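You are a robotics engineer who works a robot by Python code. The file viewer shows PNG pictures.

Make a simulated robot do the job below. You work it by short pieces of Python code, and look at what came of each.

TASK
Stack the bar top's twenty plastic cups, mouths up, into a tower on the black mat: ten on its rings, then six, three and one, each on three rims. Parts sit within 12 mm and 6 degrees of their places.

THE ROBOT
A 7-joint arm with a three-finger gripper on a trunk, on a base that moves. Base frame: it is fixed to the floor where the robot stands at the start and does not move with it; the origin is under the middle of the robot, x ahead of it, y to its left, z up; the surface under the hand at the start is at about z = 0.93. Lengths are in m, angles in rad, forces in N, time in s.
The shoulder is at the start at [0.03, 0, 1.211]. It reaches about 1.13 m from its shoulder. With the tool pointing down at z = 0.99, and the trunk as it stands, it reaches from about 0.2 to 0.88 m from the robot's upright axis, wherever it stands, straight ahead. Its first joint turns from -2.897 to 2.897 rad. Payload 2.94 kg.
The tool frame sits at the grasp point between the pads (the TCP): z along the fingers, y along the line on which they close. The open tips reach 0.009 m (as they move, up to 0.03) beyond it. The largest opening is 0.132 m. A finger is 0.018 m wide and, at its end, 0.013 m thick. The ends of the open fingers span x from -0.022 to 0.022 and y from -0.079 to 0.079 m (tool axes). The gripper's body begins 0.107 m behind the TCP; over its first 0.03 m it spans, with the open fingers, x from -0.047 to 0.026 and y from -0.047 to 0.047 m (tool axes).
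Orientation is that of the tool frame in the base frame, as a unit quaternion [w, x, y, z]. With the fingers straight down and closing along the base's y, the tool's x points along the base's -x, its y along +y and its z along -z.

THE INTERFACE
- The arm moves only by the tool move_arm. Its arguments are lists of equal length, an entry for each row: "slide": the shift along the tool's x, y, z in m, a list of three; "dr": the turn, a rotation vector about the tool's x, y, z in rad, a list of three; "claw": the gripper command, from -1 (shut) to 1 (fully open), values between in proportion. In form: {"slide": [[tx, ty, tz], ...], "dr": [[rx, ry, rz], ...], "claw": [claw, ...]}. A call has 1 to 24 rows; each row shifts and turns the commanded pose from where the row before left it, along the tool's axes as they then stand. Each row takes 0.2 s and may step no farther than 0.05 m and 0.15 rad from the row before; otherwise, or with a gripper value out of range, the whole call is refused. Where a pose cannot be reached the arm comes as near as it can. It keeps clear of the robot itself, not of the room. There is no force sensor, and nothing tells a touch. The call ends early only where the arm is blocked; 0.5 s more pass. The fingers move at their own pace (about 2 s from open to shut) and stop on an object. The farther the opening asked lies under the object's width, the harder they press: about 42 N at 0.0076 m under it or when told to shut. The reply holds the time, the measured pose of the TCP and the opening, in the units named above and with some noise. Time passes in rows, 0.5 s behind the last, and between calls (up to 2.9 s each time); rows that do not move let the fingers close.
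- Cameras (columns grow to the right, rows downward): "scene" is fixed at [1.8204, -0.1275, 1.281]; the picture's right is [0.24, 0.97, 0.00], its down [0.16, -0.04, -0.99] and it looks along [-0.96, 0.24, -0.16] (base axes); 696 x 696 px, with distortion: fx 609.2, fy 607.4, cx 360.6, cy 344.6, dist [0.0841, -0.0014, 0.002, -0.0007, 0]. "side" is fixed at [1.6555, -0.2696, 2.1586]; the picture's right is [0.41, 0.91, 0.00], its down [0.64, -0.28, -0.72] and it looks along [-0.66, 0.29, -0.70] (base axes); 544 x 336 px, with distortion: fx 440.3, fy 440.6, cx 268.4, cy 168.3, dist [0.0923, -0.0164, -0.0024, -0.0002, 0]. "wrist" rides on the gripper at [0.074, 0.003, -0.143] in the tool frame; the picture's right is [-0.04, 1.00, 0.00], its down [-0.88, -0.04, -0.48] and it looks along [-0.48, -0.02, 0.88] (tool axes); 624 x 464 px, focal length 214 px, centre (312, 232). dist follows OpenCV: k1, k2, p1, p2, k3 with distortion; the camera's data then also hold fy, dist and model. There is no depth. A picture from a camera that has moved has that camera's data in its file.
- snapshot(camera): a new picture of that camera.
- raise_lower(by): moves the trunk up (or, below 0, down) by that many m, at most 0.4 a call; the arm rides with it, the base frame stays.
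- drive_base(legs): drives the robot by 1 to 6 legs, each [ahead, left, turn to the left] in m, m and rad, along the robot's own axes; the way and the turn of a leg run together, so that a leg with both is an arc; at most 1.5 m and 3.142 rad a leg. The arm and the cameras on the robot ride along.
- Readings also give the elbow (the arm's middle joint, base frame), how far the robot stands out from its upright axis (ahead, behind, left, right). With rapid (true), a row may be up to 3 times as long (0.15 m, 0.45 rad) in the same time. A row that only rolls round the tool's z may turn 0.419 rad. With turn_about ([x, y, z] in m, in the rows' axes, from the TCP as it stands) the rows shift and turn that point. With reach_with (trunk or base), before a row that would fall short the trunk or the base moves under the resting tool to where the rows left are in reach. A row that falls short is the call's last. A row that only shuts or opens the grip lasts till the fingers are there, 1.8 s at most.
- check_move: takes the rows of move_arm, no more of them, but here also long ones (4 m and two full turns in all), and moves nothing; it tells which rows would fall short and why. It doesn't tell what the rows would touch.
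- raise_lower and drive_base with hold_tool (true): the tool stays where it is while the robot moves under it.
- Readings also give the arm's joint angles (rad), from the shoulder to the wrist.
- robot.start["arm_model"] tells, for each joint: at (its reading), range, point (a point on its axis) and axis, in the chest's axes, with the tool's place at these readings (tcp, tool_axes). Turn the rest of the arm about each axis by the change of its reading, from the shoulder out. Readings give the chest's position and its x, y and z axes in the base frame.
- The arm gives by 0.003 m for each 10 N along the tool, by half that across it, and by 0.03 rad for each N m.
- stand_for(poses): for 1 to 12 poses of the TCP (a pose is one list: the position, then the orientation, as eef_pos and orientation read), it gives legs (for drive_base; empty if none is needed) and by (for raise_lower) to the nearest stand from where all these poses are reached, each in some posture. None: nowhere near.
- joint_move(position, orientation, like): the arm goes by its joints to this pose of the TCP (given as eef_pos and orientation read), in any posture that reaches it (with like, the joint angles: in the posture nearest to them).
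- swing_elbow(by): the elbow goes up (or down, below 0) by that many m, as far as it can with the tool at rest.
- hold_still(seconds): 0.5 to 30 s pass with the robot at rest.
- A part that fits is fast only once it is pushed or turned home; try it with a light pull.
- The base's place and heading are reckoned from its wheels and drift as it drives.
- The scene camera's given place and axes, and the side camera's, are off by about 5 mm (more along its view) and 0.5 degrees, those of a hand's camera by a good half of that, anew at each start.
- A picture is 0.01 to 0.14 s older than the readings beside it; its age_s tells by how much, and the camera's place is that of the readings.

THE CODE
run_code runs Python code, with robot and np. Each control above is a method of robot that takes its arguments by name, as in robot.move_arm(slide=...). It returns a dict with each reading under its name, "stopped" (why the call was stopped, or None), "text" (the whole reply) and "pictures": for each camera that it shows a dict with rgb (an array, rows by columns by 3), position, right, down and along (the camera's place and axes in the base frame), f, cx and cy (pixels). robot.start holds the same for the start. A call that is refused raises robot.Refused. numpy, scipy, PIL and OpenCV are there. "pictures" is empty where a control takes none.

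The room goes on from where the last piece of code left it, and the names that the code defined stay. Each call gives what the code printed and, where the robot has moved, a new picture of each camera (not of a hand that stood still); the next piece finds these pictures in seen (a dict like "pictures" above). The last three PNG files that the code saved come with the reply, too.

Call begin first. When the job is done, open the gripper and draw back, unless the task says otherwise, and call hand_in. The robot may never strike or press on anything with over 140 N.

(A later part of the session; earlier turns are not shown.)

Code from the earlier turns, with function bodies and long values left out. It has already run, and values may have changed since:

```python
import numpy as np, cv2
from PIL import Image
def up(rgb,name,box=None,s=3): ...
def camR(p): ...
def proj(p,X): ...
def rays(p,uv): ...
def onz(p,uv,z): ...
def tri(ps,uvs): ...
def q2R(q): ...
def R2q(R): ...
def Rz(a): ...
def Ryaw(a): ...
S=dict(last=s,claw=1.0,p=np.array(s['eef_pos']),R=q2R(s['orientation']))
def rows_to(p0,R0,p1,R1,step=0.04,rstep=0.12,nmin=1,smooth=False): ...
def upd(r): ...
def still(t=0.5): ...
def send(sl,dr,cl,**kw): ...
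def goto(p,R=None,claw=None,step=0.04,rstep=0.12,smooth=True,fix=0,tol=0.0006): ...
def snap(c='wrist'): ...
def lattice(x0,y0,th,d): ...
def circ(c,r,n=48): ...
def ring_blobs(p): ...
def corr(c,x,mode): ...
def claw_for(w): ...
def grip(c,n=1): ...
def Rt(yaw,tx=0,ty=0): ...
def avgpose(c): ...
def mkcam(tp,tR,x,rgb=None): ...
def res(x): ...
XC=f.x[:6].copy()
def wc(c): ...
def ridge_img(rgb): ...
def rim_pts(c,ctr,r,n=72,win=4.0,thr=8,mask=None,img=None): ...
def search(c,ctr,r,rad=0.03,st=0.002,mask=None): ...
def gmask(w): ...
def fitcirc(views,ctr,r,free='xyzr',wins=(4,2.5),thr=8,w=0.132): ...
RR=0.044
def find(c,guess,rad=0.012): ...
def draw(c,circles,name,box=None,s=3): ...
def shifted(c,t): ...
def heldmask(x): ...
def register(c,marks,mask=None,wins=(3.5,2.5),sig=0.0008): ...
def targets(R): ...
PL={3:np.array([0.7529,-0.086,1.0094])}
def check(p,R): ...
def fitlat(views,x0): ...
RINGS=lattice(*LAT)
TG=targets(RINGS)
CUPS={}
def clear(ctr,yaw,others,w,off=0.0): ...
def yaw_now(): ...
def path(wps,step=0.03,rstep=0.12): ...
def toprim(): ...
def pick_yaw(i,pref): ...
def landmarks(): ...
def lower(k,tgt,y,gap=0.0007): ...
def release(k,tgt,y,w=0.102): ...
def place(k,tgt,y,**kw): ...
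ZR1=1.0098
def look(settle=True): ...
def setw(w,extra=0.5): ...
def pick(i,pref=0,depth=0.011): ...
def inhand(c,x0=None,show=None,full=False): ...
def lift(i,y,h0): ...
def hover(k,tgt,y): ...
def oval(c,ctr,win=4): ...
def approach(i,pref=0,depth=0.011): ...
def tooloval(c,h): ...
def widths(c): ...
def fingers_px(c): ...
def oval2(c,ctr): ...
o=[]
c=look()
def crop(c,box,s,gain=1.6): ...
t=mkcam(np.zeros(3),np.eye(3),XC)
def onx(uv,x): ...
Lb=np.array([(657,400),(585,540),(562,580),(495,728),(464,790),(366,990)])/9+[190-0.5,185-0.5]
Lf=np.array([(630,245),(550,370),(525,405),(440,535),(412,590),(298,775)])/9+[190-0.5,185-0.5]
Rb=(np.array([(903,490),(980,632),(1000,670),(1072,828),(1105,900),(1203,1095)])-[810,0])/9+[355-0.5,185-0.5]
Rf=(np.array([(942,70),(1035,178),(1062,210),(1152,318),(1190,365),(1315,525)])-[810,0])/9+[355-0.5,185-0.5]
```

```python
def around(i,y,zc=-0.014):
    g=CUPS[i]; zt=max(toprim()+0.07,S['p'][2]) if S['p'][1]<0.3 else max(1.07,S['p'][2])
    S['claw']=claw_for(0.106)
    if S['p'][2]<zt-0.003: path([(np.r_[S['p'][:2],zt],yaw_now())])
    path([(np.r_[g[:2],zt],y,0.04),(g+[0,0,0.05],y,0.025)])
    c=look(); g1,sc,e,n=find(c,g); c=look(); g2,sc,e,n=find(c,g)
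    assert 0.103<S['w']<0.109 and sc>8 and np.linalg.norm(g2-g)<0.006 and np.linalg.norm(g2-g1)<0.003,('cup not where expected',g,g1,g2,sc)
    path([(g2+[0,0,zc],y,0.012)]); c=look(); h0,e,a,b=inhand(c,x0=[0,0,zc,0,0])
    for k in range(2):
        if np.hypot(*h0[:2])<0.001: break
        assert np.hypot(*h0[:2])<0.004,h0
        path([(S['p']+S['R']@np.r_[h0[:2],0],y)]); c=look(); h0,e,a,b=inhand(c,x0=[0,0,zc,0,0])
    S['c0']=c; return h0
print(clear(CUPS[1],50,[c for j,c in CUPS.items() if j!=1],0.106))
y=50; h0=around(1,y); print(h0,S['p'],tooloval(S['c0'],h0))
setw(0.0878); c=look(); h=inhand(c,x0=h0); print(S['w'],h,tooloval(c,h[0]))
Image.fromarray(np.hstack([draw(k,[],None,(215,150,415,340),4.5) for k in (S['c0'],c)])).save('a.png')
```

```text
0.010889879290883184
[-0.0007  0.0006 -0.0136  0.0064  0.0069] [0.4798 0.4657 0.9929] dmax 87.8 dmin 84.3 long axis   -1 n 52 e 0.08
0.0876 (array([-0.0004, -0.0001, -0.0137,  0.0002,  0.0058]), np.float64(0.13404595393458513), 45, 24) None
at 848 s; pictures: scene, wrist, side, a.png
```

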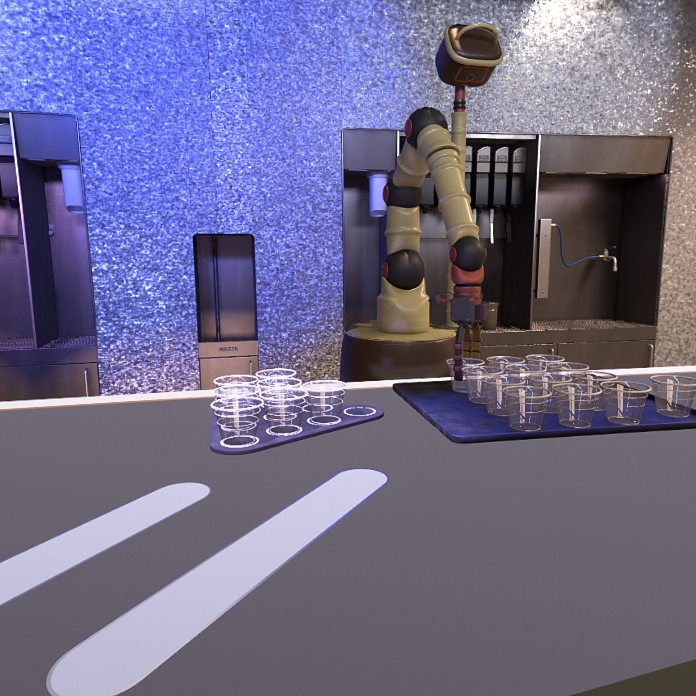

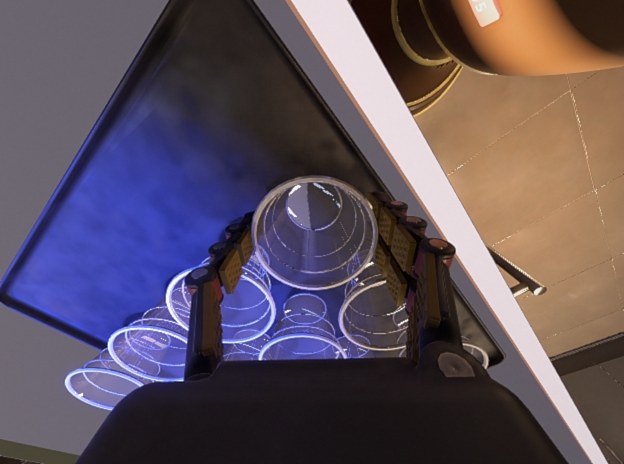

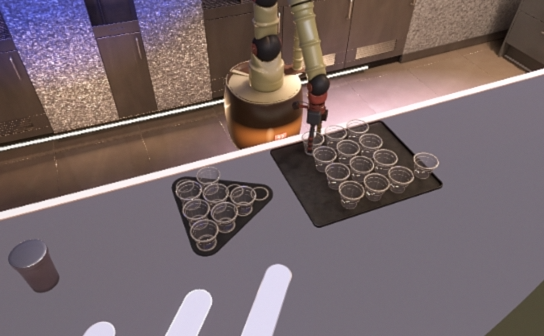

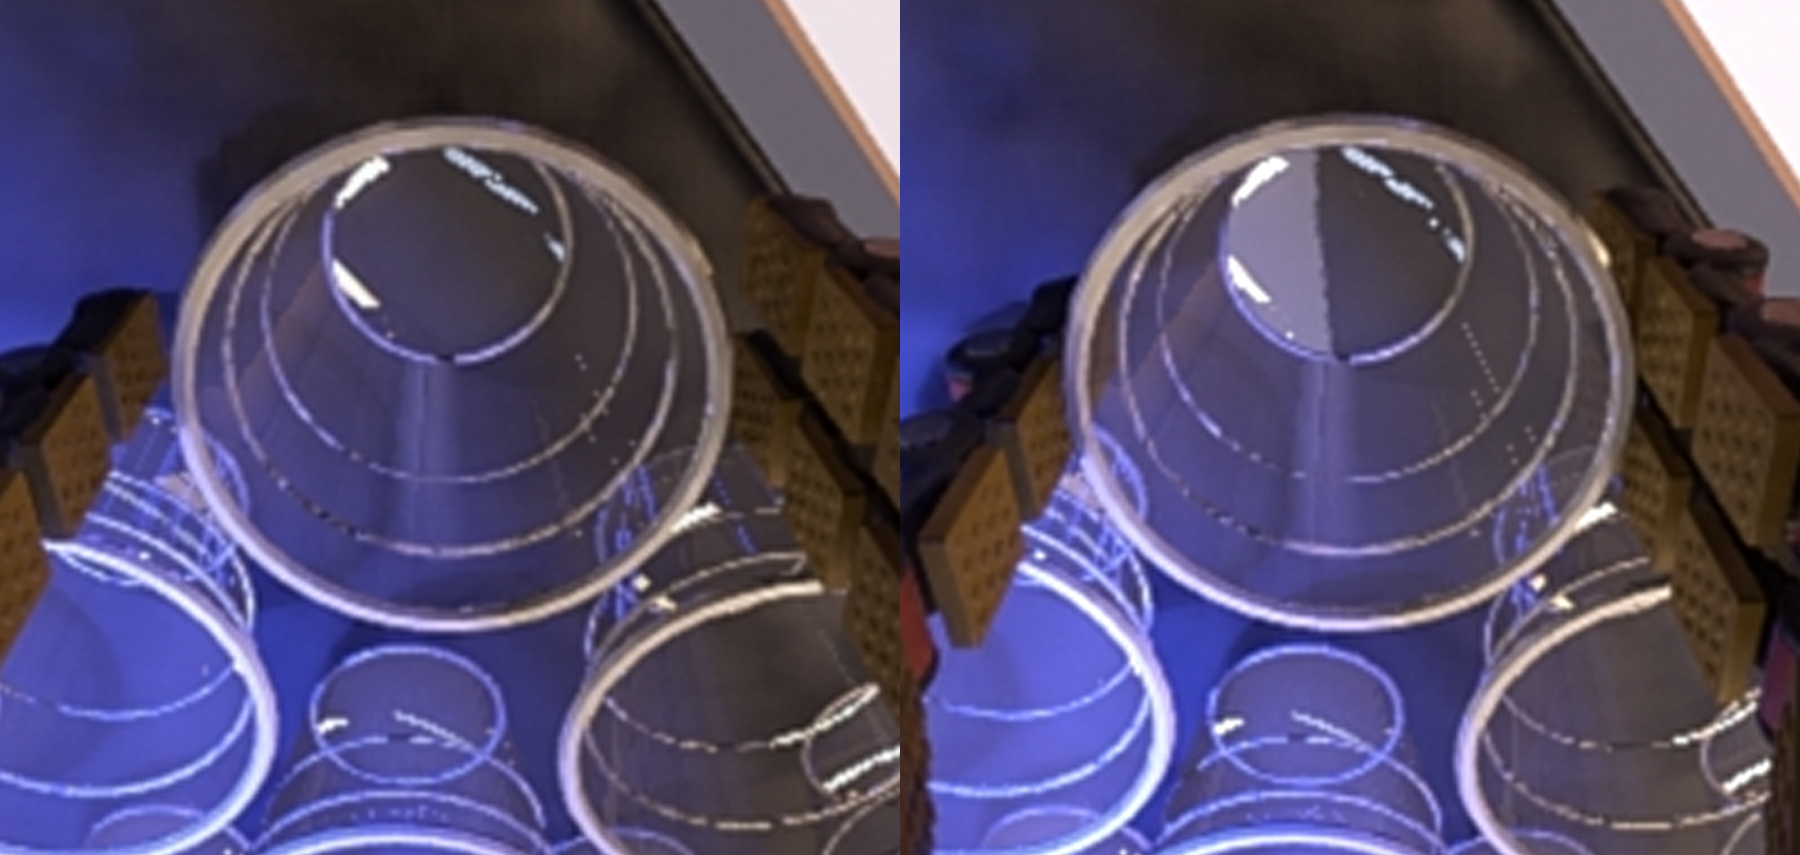

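```python
def edgew(c,h):
    # rim width along the tool's y from the outer edge, and base width
    t=mkcam(np.zeros(3),np.eye(3),XC,c['rgb']); t['w']=0.132
    x=oval2(t,h[:3]); return None if x is None else (round((x[2]+x[3])*2000,1),round((x[2]-x[3])*2000,1))
print(edgew(S['c0'],h0),edgew(c,h[0]))
h=h[0]; seq=[c]
for k in range(5):
    path([(S['p']+[0,0,0.006],y,0.003)]); c=look()
    best=min((inhand(c,x0=h+[0,0,dz,0,0]) for dz in (0,0.003,0.006)),key=lambda a:a[1]+(a[2]<35)); h=best[0]; seq.append(c)
    print(S['w'],'tcp z %.4f rim z %.4f'%(S['p'][2],S['p'][2]-h[2]),best,edgew(c,h))
    if S['p'][2]-h[2]>CUPS[1][2]+0.005: break
Image.fromarray(np.hstack([draw(k,[],None,(235,150,395,310),4) for k in (seq[0],seq[1],seq[-1])])).save('a.png')
```

```text
(np.float64(87.8), np.float64(84.0)) (np.float64(87.9), np.float64(84.2))
0.0876 tcp z 0.9978 rim z 1.0115 (array([-0.0003,  0.    , -0.0136,  0.0015,  0.0031]), np.float64(0.13180324638849444), 46, 29) (np.float64(88.1), np.float64(84.4))
at 850 s; pictures: scene, wrist, side, a.png
```

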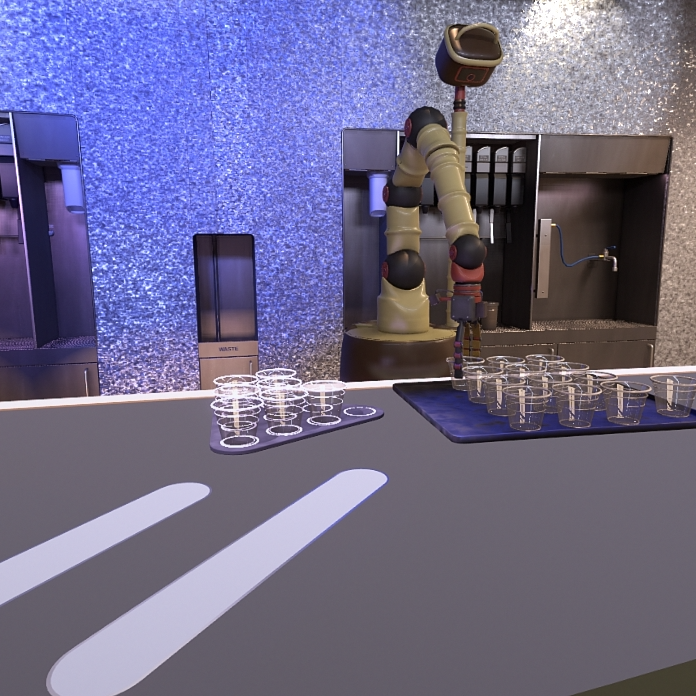

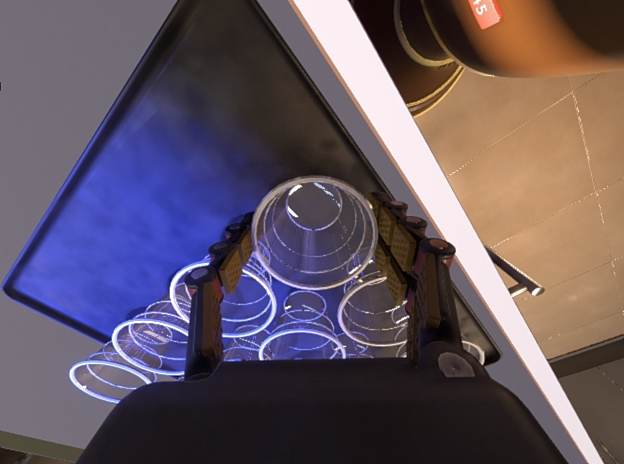

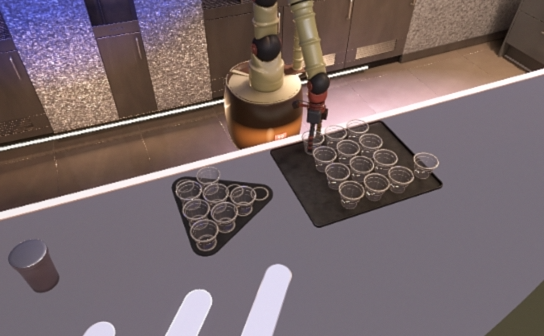

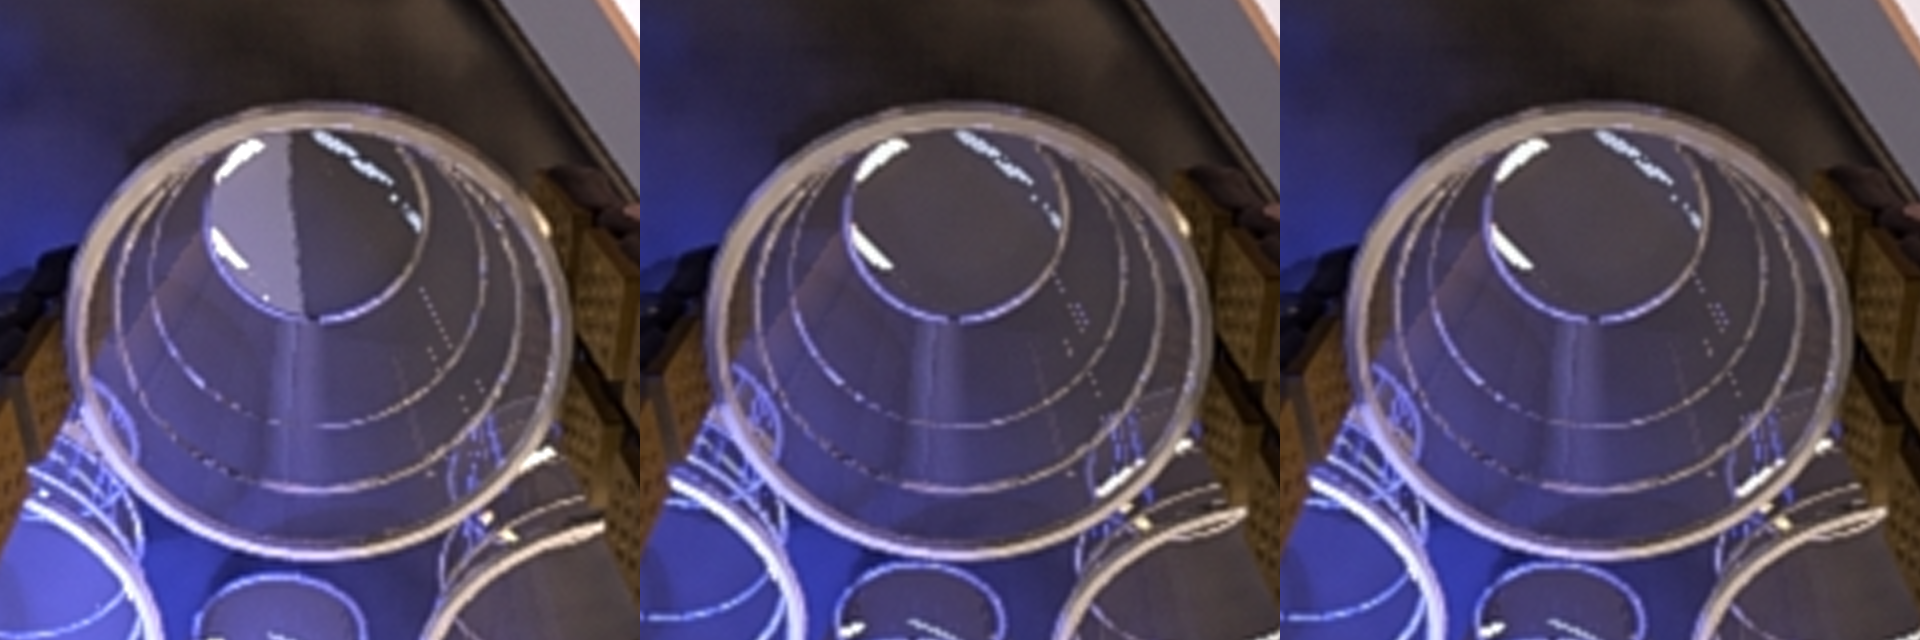

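```python
def release(k,tgt,y,w=0.102):
    setw(w); S['cb']=c=look(); t,n,e2=register(c,landmarks(),heldmask(S['h'])); S['p']=S['p']+t
    path([(np.r_[S['p'][:2],tgt[2]+0.033],y,0.007),(np.r_[S['p'][:2],tgt[2]+0.073],y,0.02)])
    c=look(); t,n,e2=register(c,landmarks(),None); c=shifted(c,t); S['p']=S['p']+t
    g,sc,e,a=find(c,tgt,rad=0.009); PL[k]=g; S['c']=c
    print(' placed',k,g,'off',(g-tgt)[:2]*1000,'score',round(sc,1),round(e,2),a,'|',oval(c,g),'t',S['last']['t'])
    assert sc>8 and np.linalg.norm(g-tgt)<0.005
still(3); c=look(); print(inhand(c,x0=h))
path([(S['p']+[0,0,0.10],y,0.02)]); c=look(); h1=inhand(c,x0=h); print(h1); assert abs(h1[0][2]-h[2])<0.002 and h1[2]>35
S['h']=h1[0]; del CUPS[1]
place(0,np.r_[TG[0],ZR1],36)
Image.fromarray(np.hstack([draw(k,[],None,(215,140,415,340),4.5) for k in (S['ca'],S['cb'])])).save('a.png')
```

```text
(array([-0.0005,  0.0001, -0.0136,  0.0021,  0.0038]), np.float64(0.136021873026344), 46, 29)
(array([-0.0007,  0.0001, -0.0135,  0.0025,  0.0063]), np.float64(0.15102299182855744), 45, 31)
 hover 0 h [-0.      0.0001 -0.0139  0.0046  0.0013] spread [0.0001 0.0003 0.0001 0.0052 0.0001] reg [-0.0001  0.0009 -0.0004] 4 0.42 rim off [0.0001 0.0008 0.0296]
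 down 0 rim off [-0.0002  0.0001  0.0008] 2 rot [ 0.0022 -0.0023 -0.0039]
 placed 0 [ 0.4649 -0.0765  1.0098] off [ 0.3664 -0.0205] score 24.8 0.39 72 | dmax 88.7 dmin 86.4 long axis   32 n 72 e 0.09 t 875.2
at 875 s; pictures: scene, wrist, side, a.png
```

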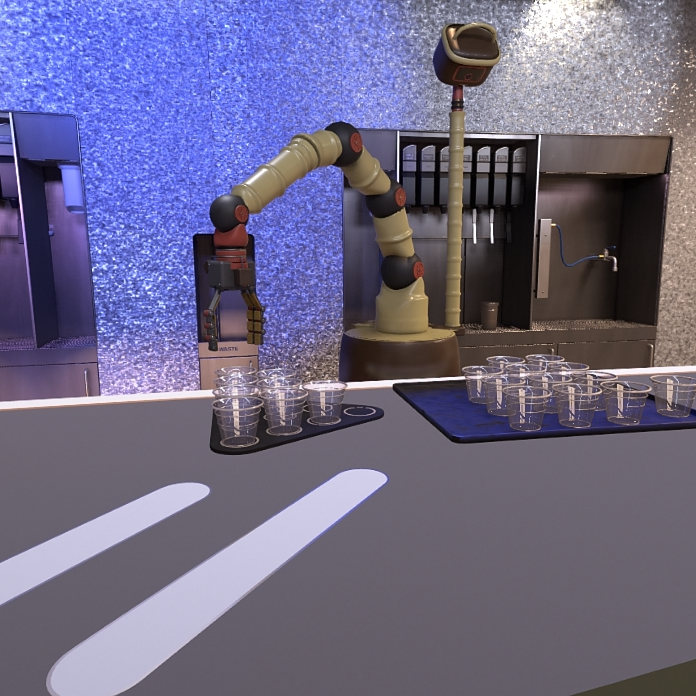

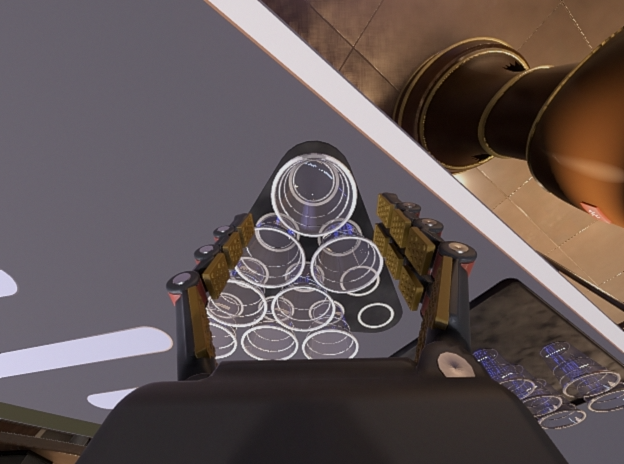

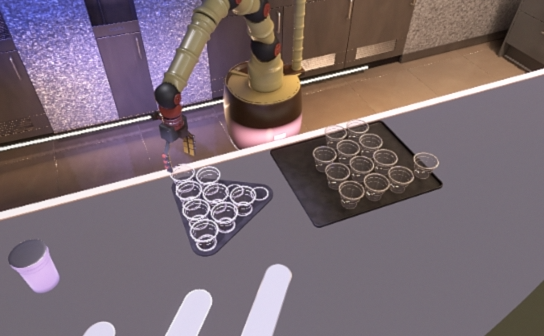

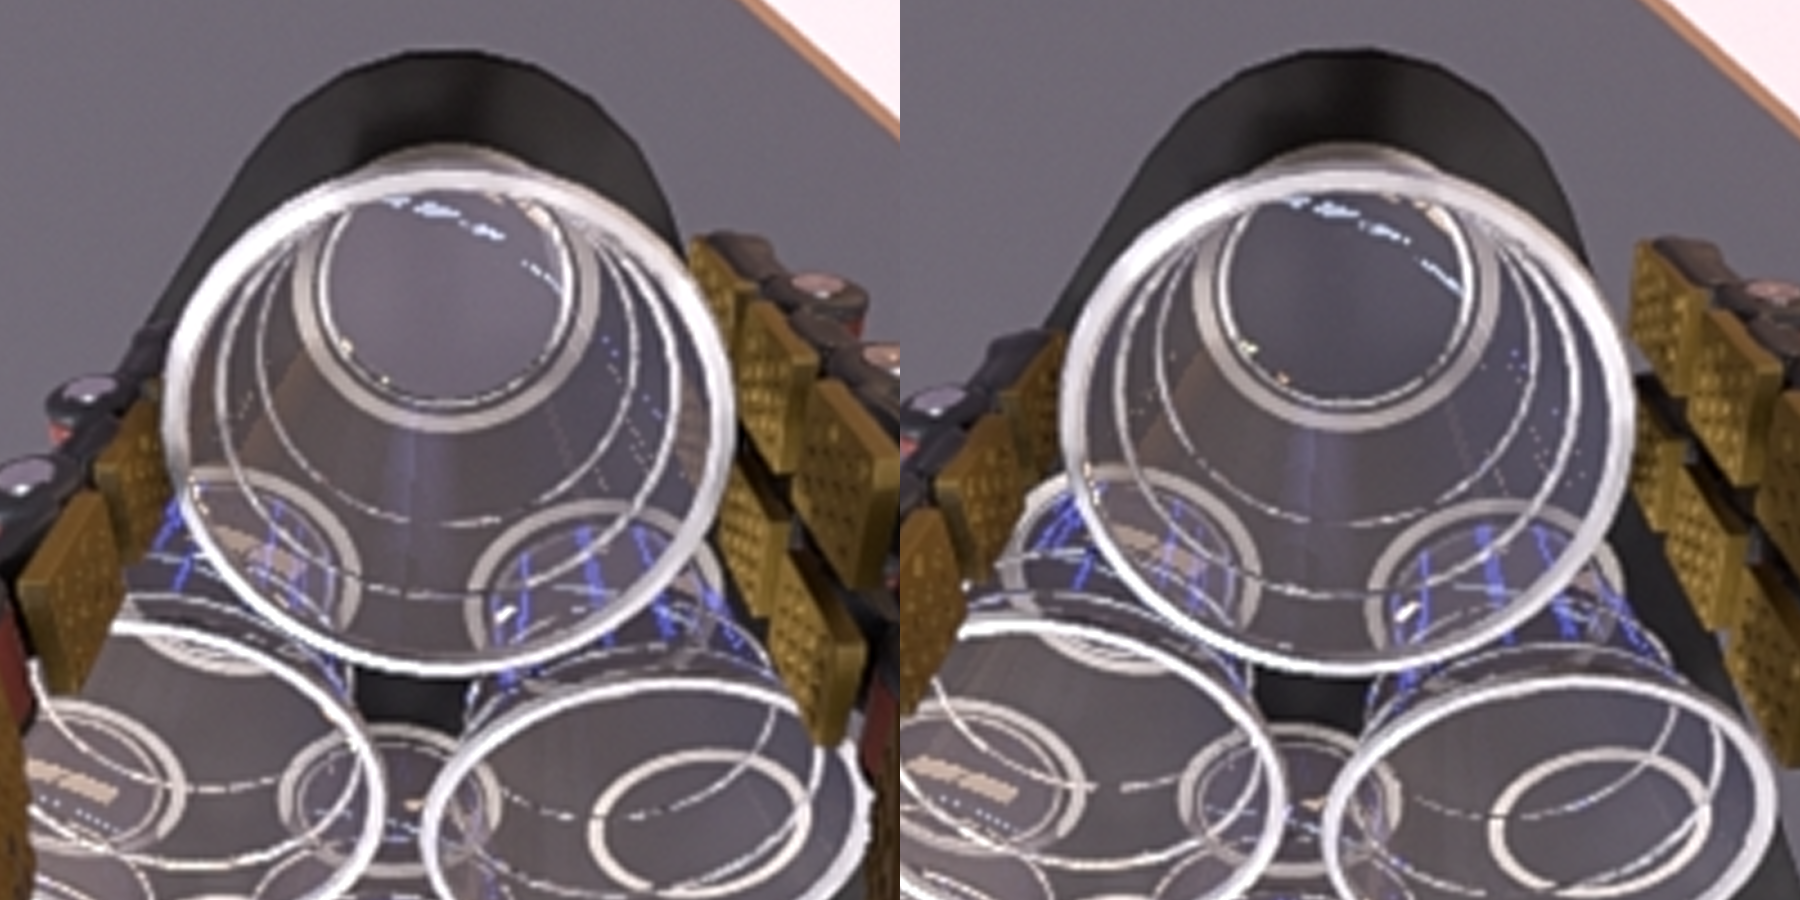

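```python
setw(0.132)
def topview(g,yw):
    p=g+[0,0,0.075]-Ryaw(yw)@np.array([0.05,0,0]); path([(p,yw,0.04)])
def ovs(a): return 'd %.1f diff %.1f axis %.0f'%(a[2]*2000,np.hypot(a[3],a[4])*4000,np.degrees(np.arctan2(a[4],a[3])/2))
topview(PL[0],0)
for i in range(3):
    c=look(); print(S['last']['t'],ovs(oval2(c,PL[0])))
    if i<2: still(15)
topview(PL[4],0); c=look(); print('ring4',ovs(oval2(c,PL[4])))
```

```text
880.0 d 87.1 diff 1.7 axis 38
895.5 d 87.2 diff 1.7 axis 37
911.0 d 87.2 diff 1.7 axis 37
ring4 d 85.7 diff 3.8 axis -22
at 913 s; pictures: scene, wrist, side
```

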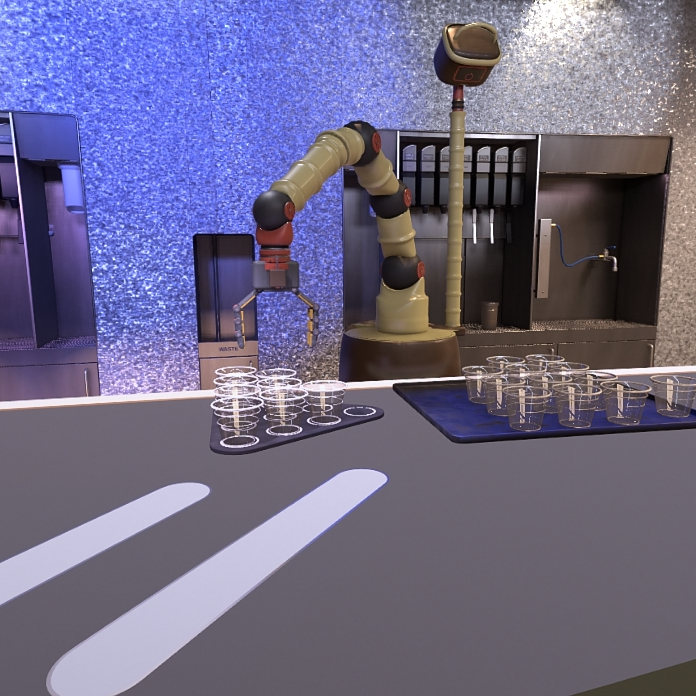

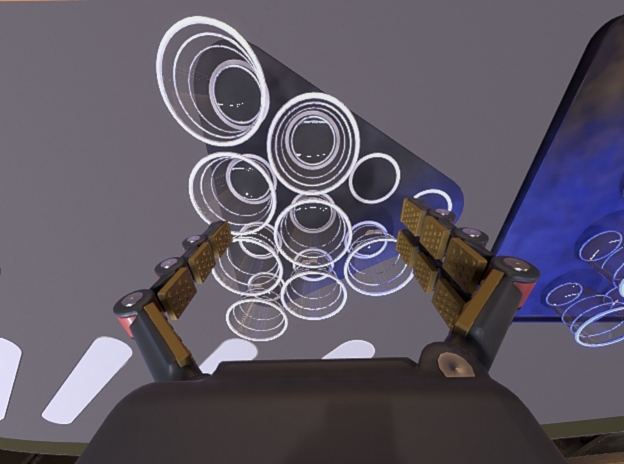

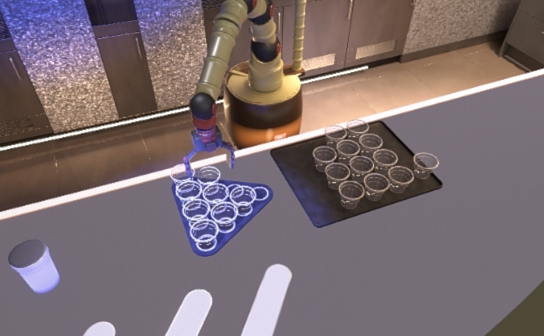

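```python
def held_fit(c,h):
    return min((inhand(c,x0=np.r_[h[:2],h[2]+dz,0,0]) for dz in (0,0.003,0.006)),key=lambda a:a[1]+(a[2]<35))
def pick(i,pref=0,depth=0.011,wg=0.089):
    y,h0=approach(i,pref,depth); z0=S['p'][2]
    setw(wg); w=S['w']; assert wg-0.001<w<wg+0.003,w
    path([(S['p']+[0,0,0.006],y,0.003)]); c=look(); h,e,a,b=held_fit(c,h0); S['c']=c; S['h0']=h0; S['y']=y
    assert e<0.5 and a>30 and abs(h[2]-h0[2])<0.003,('not held',w,h0,h,e,a)
    path([(S['p']+[0,0,0.094],y,0.02)]); c=look(); h,e,a,b=inhand(c,x0=h)
    print(f'pick {i} yaw {y:.0f} w {w} {S["w"]} before',h0,'by height %.4f'%(z0-CUPS[i][2]),'held',h,round(e,2),a,b,'oval',round(S['oval']*1000,1))
    assert e<0.5 and a>30 and abs(h[2]-h0[2])<0.005 and np.abs(h[3:]).max()<0.04
    del CUPS[i]; S['h']=h; S['c']=c; return h
T7=np.array([0.5665,0.092,ZR1])
print([(y,round(clear(T7,y,[p for k,p in PL.items()],0.0955)*1000,1)) for y in (-5,-4,-3,-2,-1,0,1)])
pick(5,0,depth=0.0095)
hover(7,T7,-1.5)
path([(T7+[0,0,0.015]-Ryaw(-1.5)@S['h'][:3],-1.5,0.008)]); c=look(); t,n,e=register(c,landmarks(),heldmask(S['h'])); S['p']=S['p']+t; c=shifted(c,t)
print('rim off',S['p']+S['R']@S['h'][:3]-T7,n,e,yaw_now())
_=draw(c,[circ(p,RR) for p in PL.values()],'a.png',(160,100,440,340),5)
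```

```text
[(-5, np.float64(-1.8)), (-4, np.float64(-1.1)), (-3, np.float64(-0.4)), (-2, np.float64(0.4)), (-1, np.float64(0.5)), (0, np.float64(-0.3)), (1, np.float64(-1.1))]
pick 5 yaw 48 w 0.0901 0.0901 before [-0.0004 -0.0015  0.0127 -0.0097 -0.0003] by height 0.0133 held [-0.0001 -0.0007  0.0127 -0.0158  0.0119] 0.17 45 23 oval 1.3
 hover 7 h [ 0.0007 -0.0001  0.012   0.0013  0.0022] spread [0.0001 0.0001 0.0004 0.0022 0.001 ] reg [-0.0005 -0.0001 -0.0003] 8 0.27 rim off [ 0.0008 -0.0002  0.0315]
rim off [-0.0002 -0.0006  0.0141] 8 0.2829179511444797 -1.7239307318617718
at 938 s; pictures: scene, wrist, side, a.png
```

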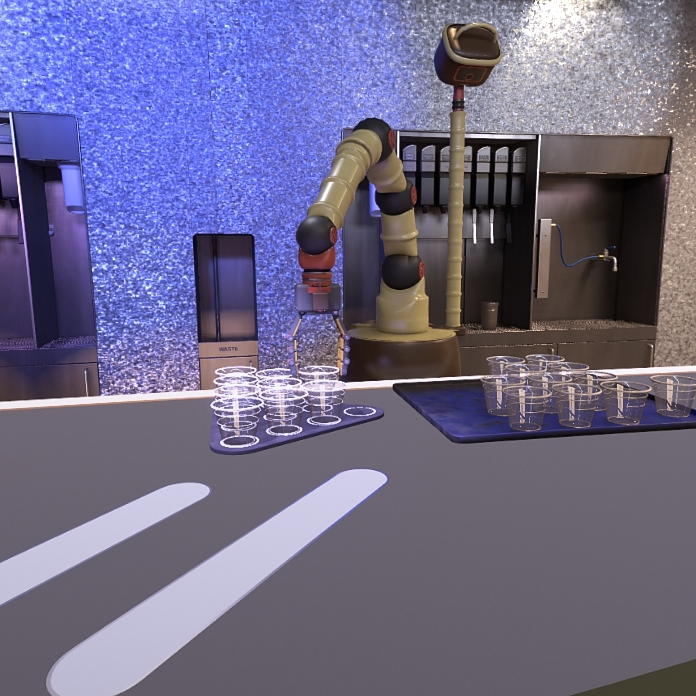

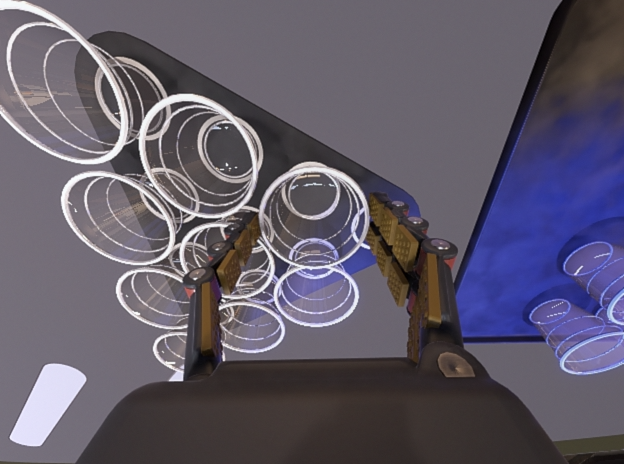

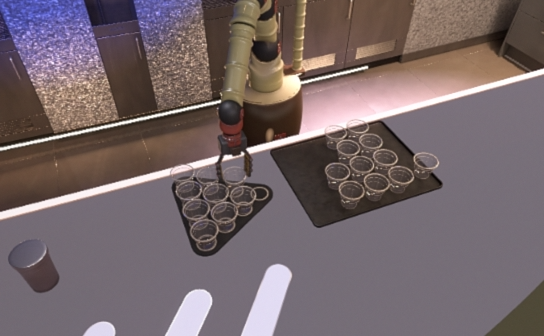

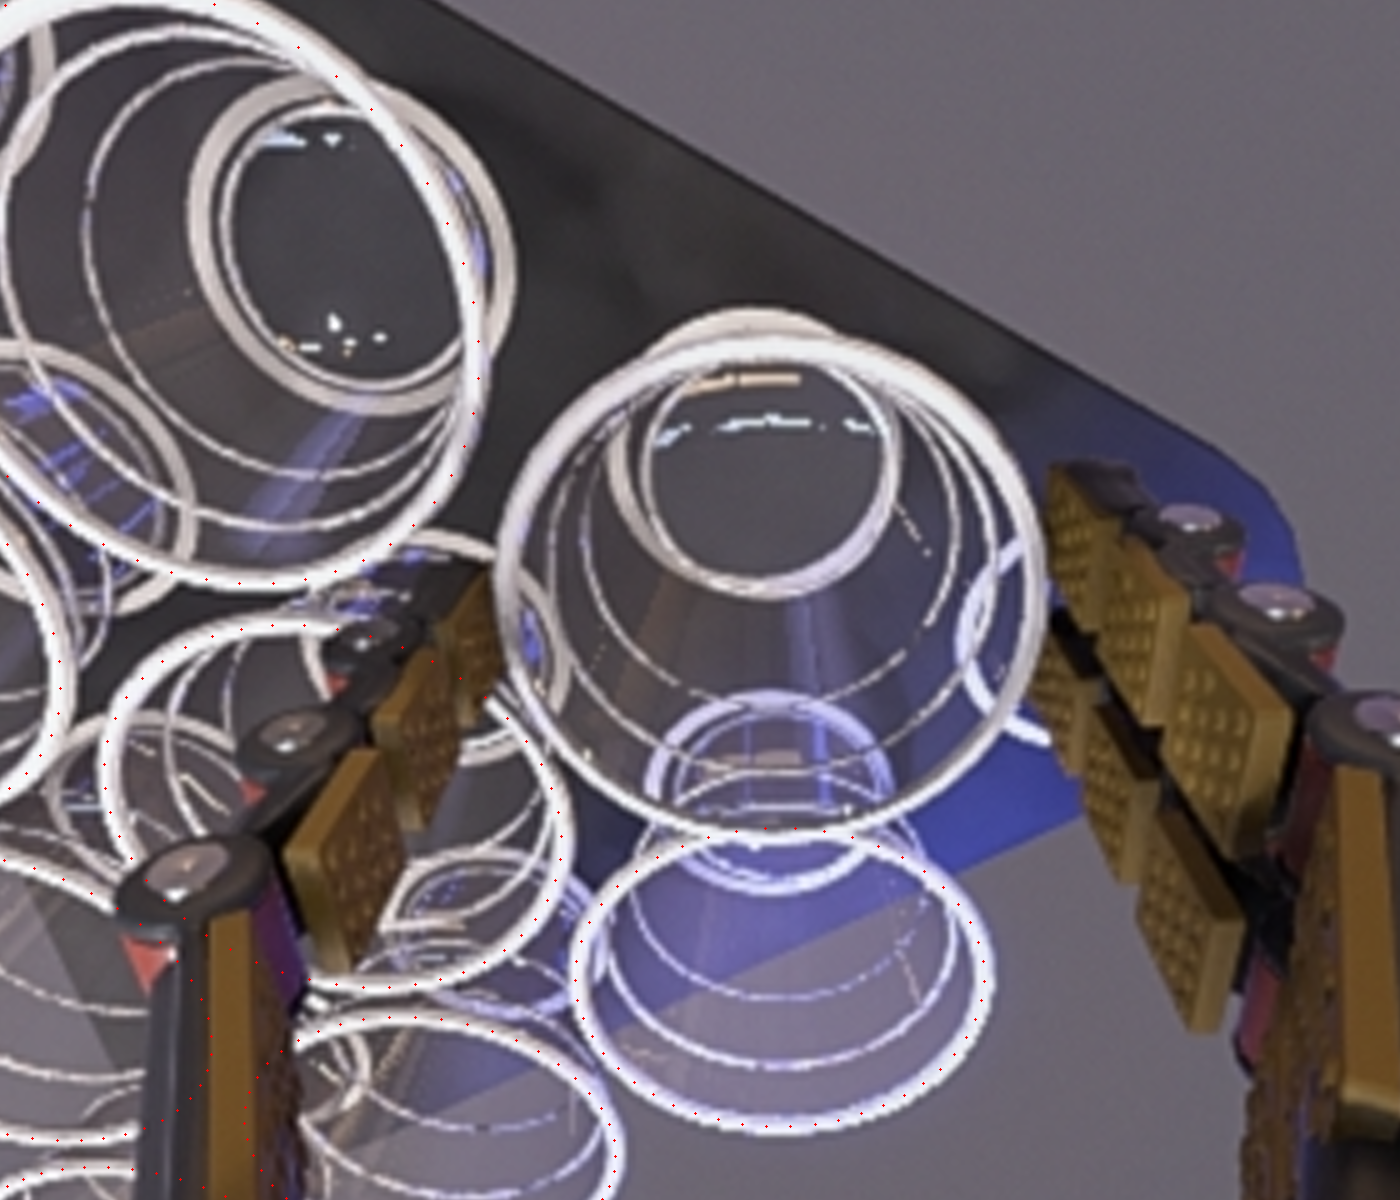

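```python
T7=np.array([0.5665,0.0927,ZR1]); y=-2.5
path([(T7+[0,0,0.015]-Ryaw(y)@S['h'][:3],y,0.008)]); c=look(); t,n,e=register(c,landmarks(),heldmask(S['h'])); S['p']=S['p']+t
print('rim off',S['p']+S['R']@S['h'][:3]-T7,n,e,yaw_now())
lower(7,T7,y); release(7,T7,y,w=0.0955)
c=S['c']
for k in (4,5,8): print(k,(find(c,PL[k],rad=0.006)[0]-PL[k])*1000)
Image.fromarray(np.hstack([draw(k,[],None,(170,130,400,330),4) for k in (S['ca'],S['cb'])])).save('a.png')
```

```text
rim off [-0.0002 -0.0007  0.0149] 8 0.3466177778097476 -2.1746648656974608
 down 7 rim off [-0.0001  0.0005  0.0015] 8 rot [ 0.0008 -0.001   0.0041]
 placed 7 [0.567  0.0929 1.0098] off [0.5233 0.2388] score 24.9 0.17 72 | dmax 88.3 dmin 87.3 long axis   -7 n 72 e 0.08 t 947.9
4 [-0.4218 -0.0629  0.    ]
5 [ 0.1081 -0.0425  0.    ]
8 [0.204  0.0436 0.    ]
at 948 s; pictures: scene, wrist, side, a.png
```

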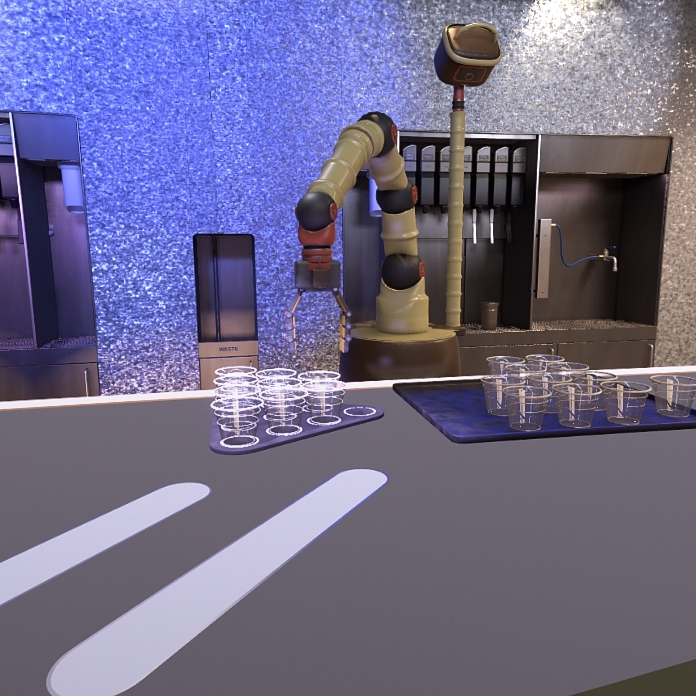

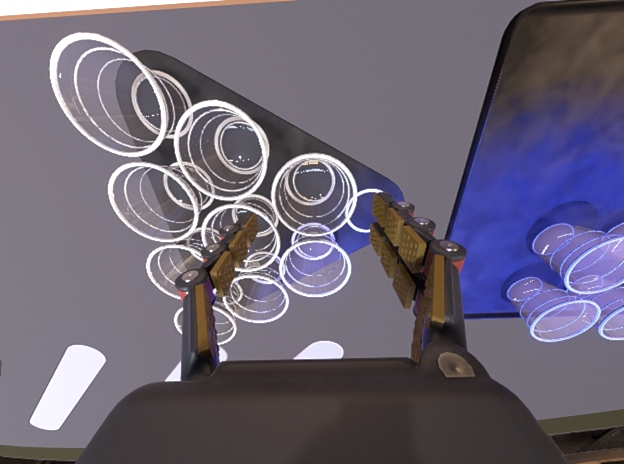

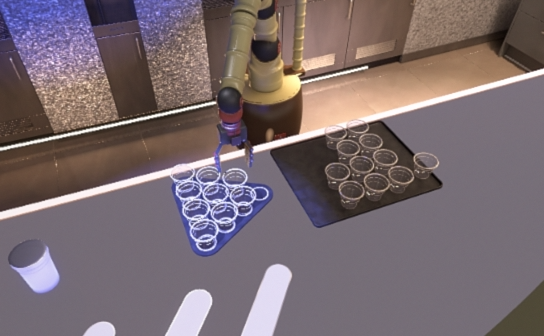

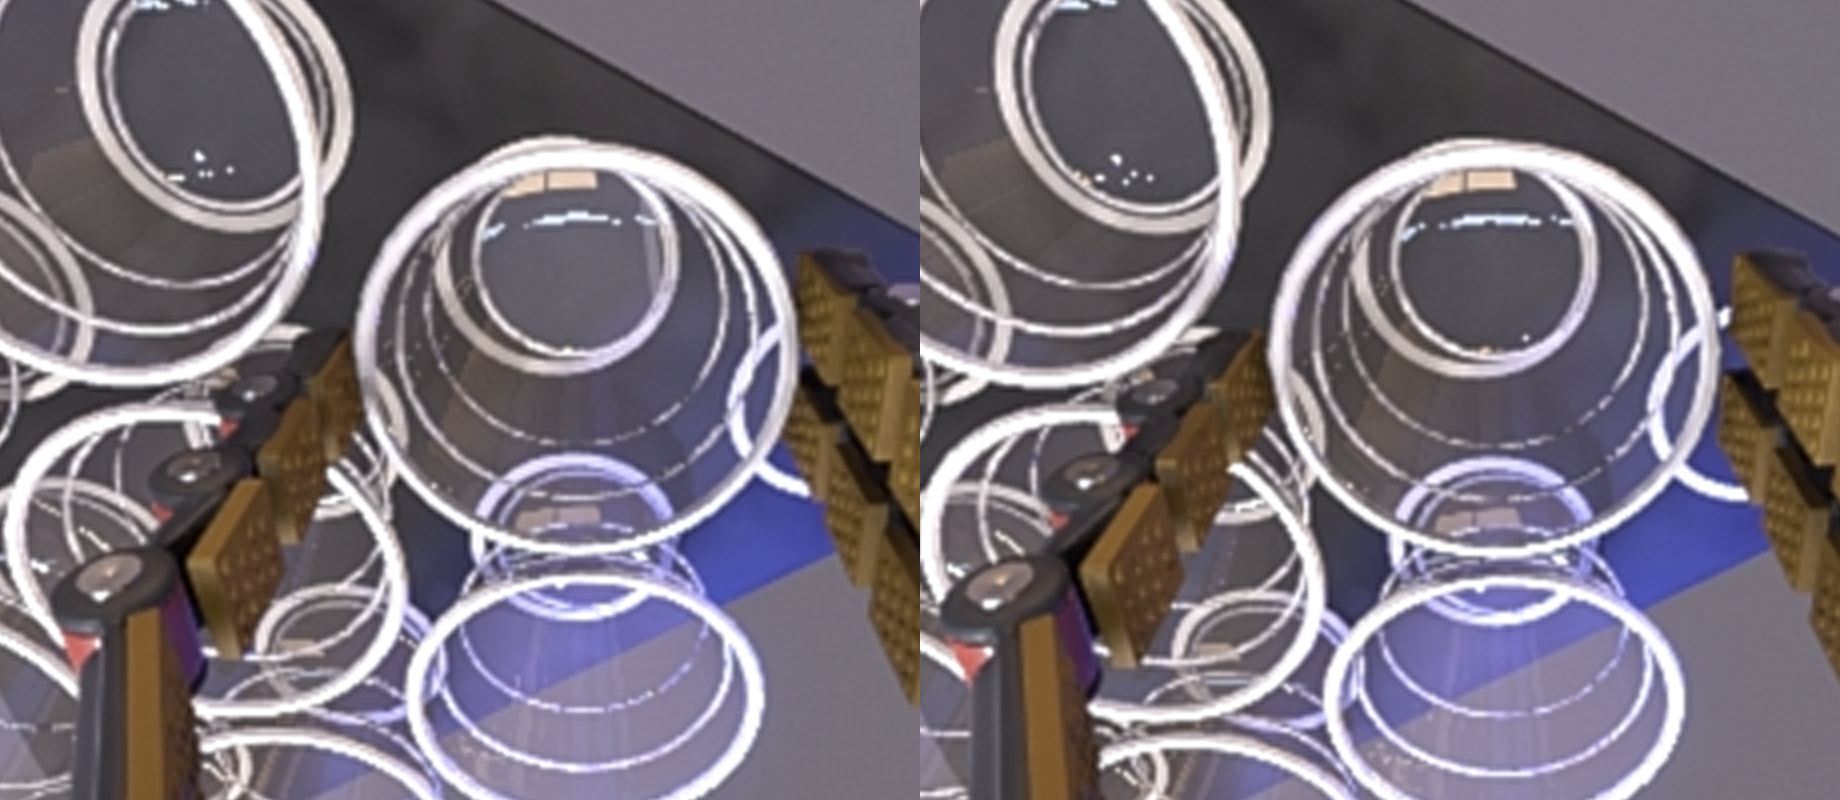

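```python
pick(9,-60); place(9,np.array([0.6192,0.1736,ZR1]),-84)
def survey(keys,poses):
    W=[]
    for p,y in poses:
        path([(np.r_[S['p'][:2],max(S['p'][2],p[2])],yaw_now()),(np.r_[p[:2],max(S['p'][2],p[2])],y,0.04),(p,y)]); W.append(look())
    out={}
    for k in keys:
        vs=[c for c in W if len(rim_pts(c,PL[k],RR,mask=gmask(c['w'])))>45]
        x,e,n=fitcirc(vs,PL[k],RR,free='xyz',wins=(3,2.5)); out[k]=x[:3]; print(k,x[:3],'moved',((x[:3]-PL[k])*1000).round(1),round(e,2),n)
    return out,W
setw(0.132)
o,W=survey(range(10),[((0.62,0.10,1.13),-60),((0.60,-0.06,1.13),-90),((0.56,-0.04,1.13),0),((0.66,0.06,1.13),0),((0.74,-0.04,1.13),0),((0.60,0.06,1.13),70)])
print({k:(np.linalg.norm(o[k][:2]-RINGS[k])*1000).round(1) for k in o})
_=draw(W[3],[circ(p,RR) for p in o.values()],'a.png',(120,0,500,330),4)
```

```text
pick 9 yaw 48 w 0.0897 0.0897 before [ 0.0003 -0.0006  0.0111 -0.0197  0.0115] by height 0.0111 held [-0.0005 -0.001   0.0118 -0.0157  0.0106] 0.15 44 25 oval 1.8
 hover 9 h [-0.0002  0.0002  0.0122 -0.0027 -0.0027] spread [0.0006 0.0003 0.0012 0.0129 0.0029] reg [-0.0003  0.     -0.0016] 5 0.29 rim off [ 0.0012 -0.0002  0.0283]
 down 9 rim off [-0.0006  0.0003  0.0009] 3 rot [-0.0022  0.0008 -0.0046]
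 placed 9 [0.6195 0.1731 1.0098] off [ 0.294  -0.4859] score 24.9 0.2 71 | dmax 88.1 dmin 87.3 long axis  -86 n 71 e 0.10 t 981.2
0 [ 0.4653 -0.077   1.0078] moved [ 0.3 -0.5 -2. ] 0.38 [45, 72]
1 [ 0.5617 -0.0801  1.0093] moved [ 0.2  0.  -0.5] 0.19 [72, 72, 72, 46]
2 [ 0.6572 -0.083   1.0102] moved [-0.1 -0.   0.4] 0.29 [72, 72, 72, 65, 72, 72]
3 [ 0.7553 -0.0857  1.0105] moved [0.2 0.2 0.7] 0.33 [72, 72, 71, 72]
4 [0.5161 0.0057 1.0083] moved [-0.2  0.2 -1.5] 0.57 [51, 72, 61, 41, 58]
5 [0.6121 0.0032 1.0103] moved [-0.2  0.2  0.5] 0.32 [72, 72, 72, 72, 59, 72]
6 [0.7091 0.0008 1.0095] moved [ 0.   0.  -0.3] 0.45 [72, 72, 72, 72, 72, 72]
7 [0.567  0.0924 1.0109] moved [-0.1 -0.5  1.1] 0.34 [72, 52, 72, 72]
8 [0.6623 0.0869 1.0107] moved [-0.3 -0.2  0.9] 0.3 [67, 72, 72, 72]
9 [0.6191 0.1722 1.0113] moved [-0.4 -0.9  1.5] 0.5 [72, 71, 59, 72]
{0: np.float64(2.1), 1: np.float64(1.8), 2: np.float64(1.9), 3: np.float64(2.3), 4: np.float64(0.9), 5: np.float64(0.6), 6: np.float64(1.1), 7: np.float64(5.1), 8: np.float64(2.6), 9: np.float64(3.7)}
at 1004 s; pictures: scene, wrist, side, a.png
```

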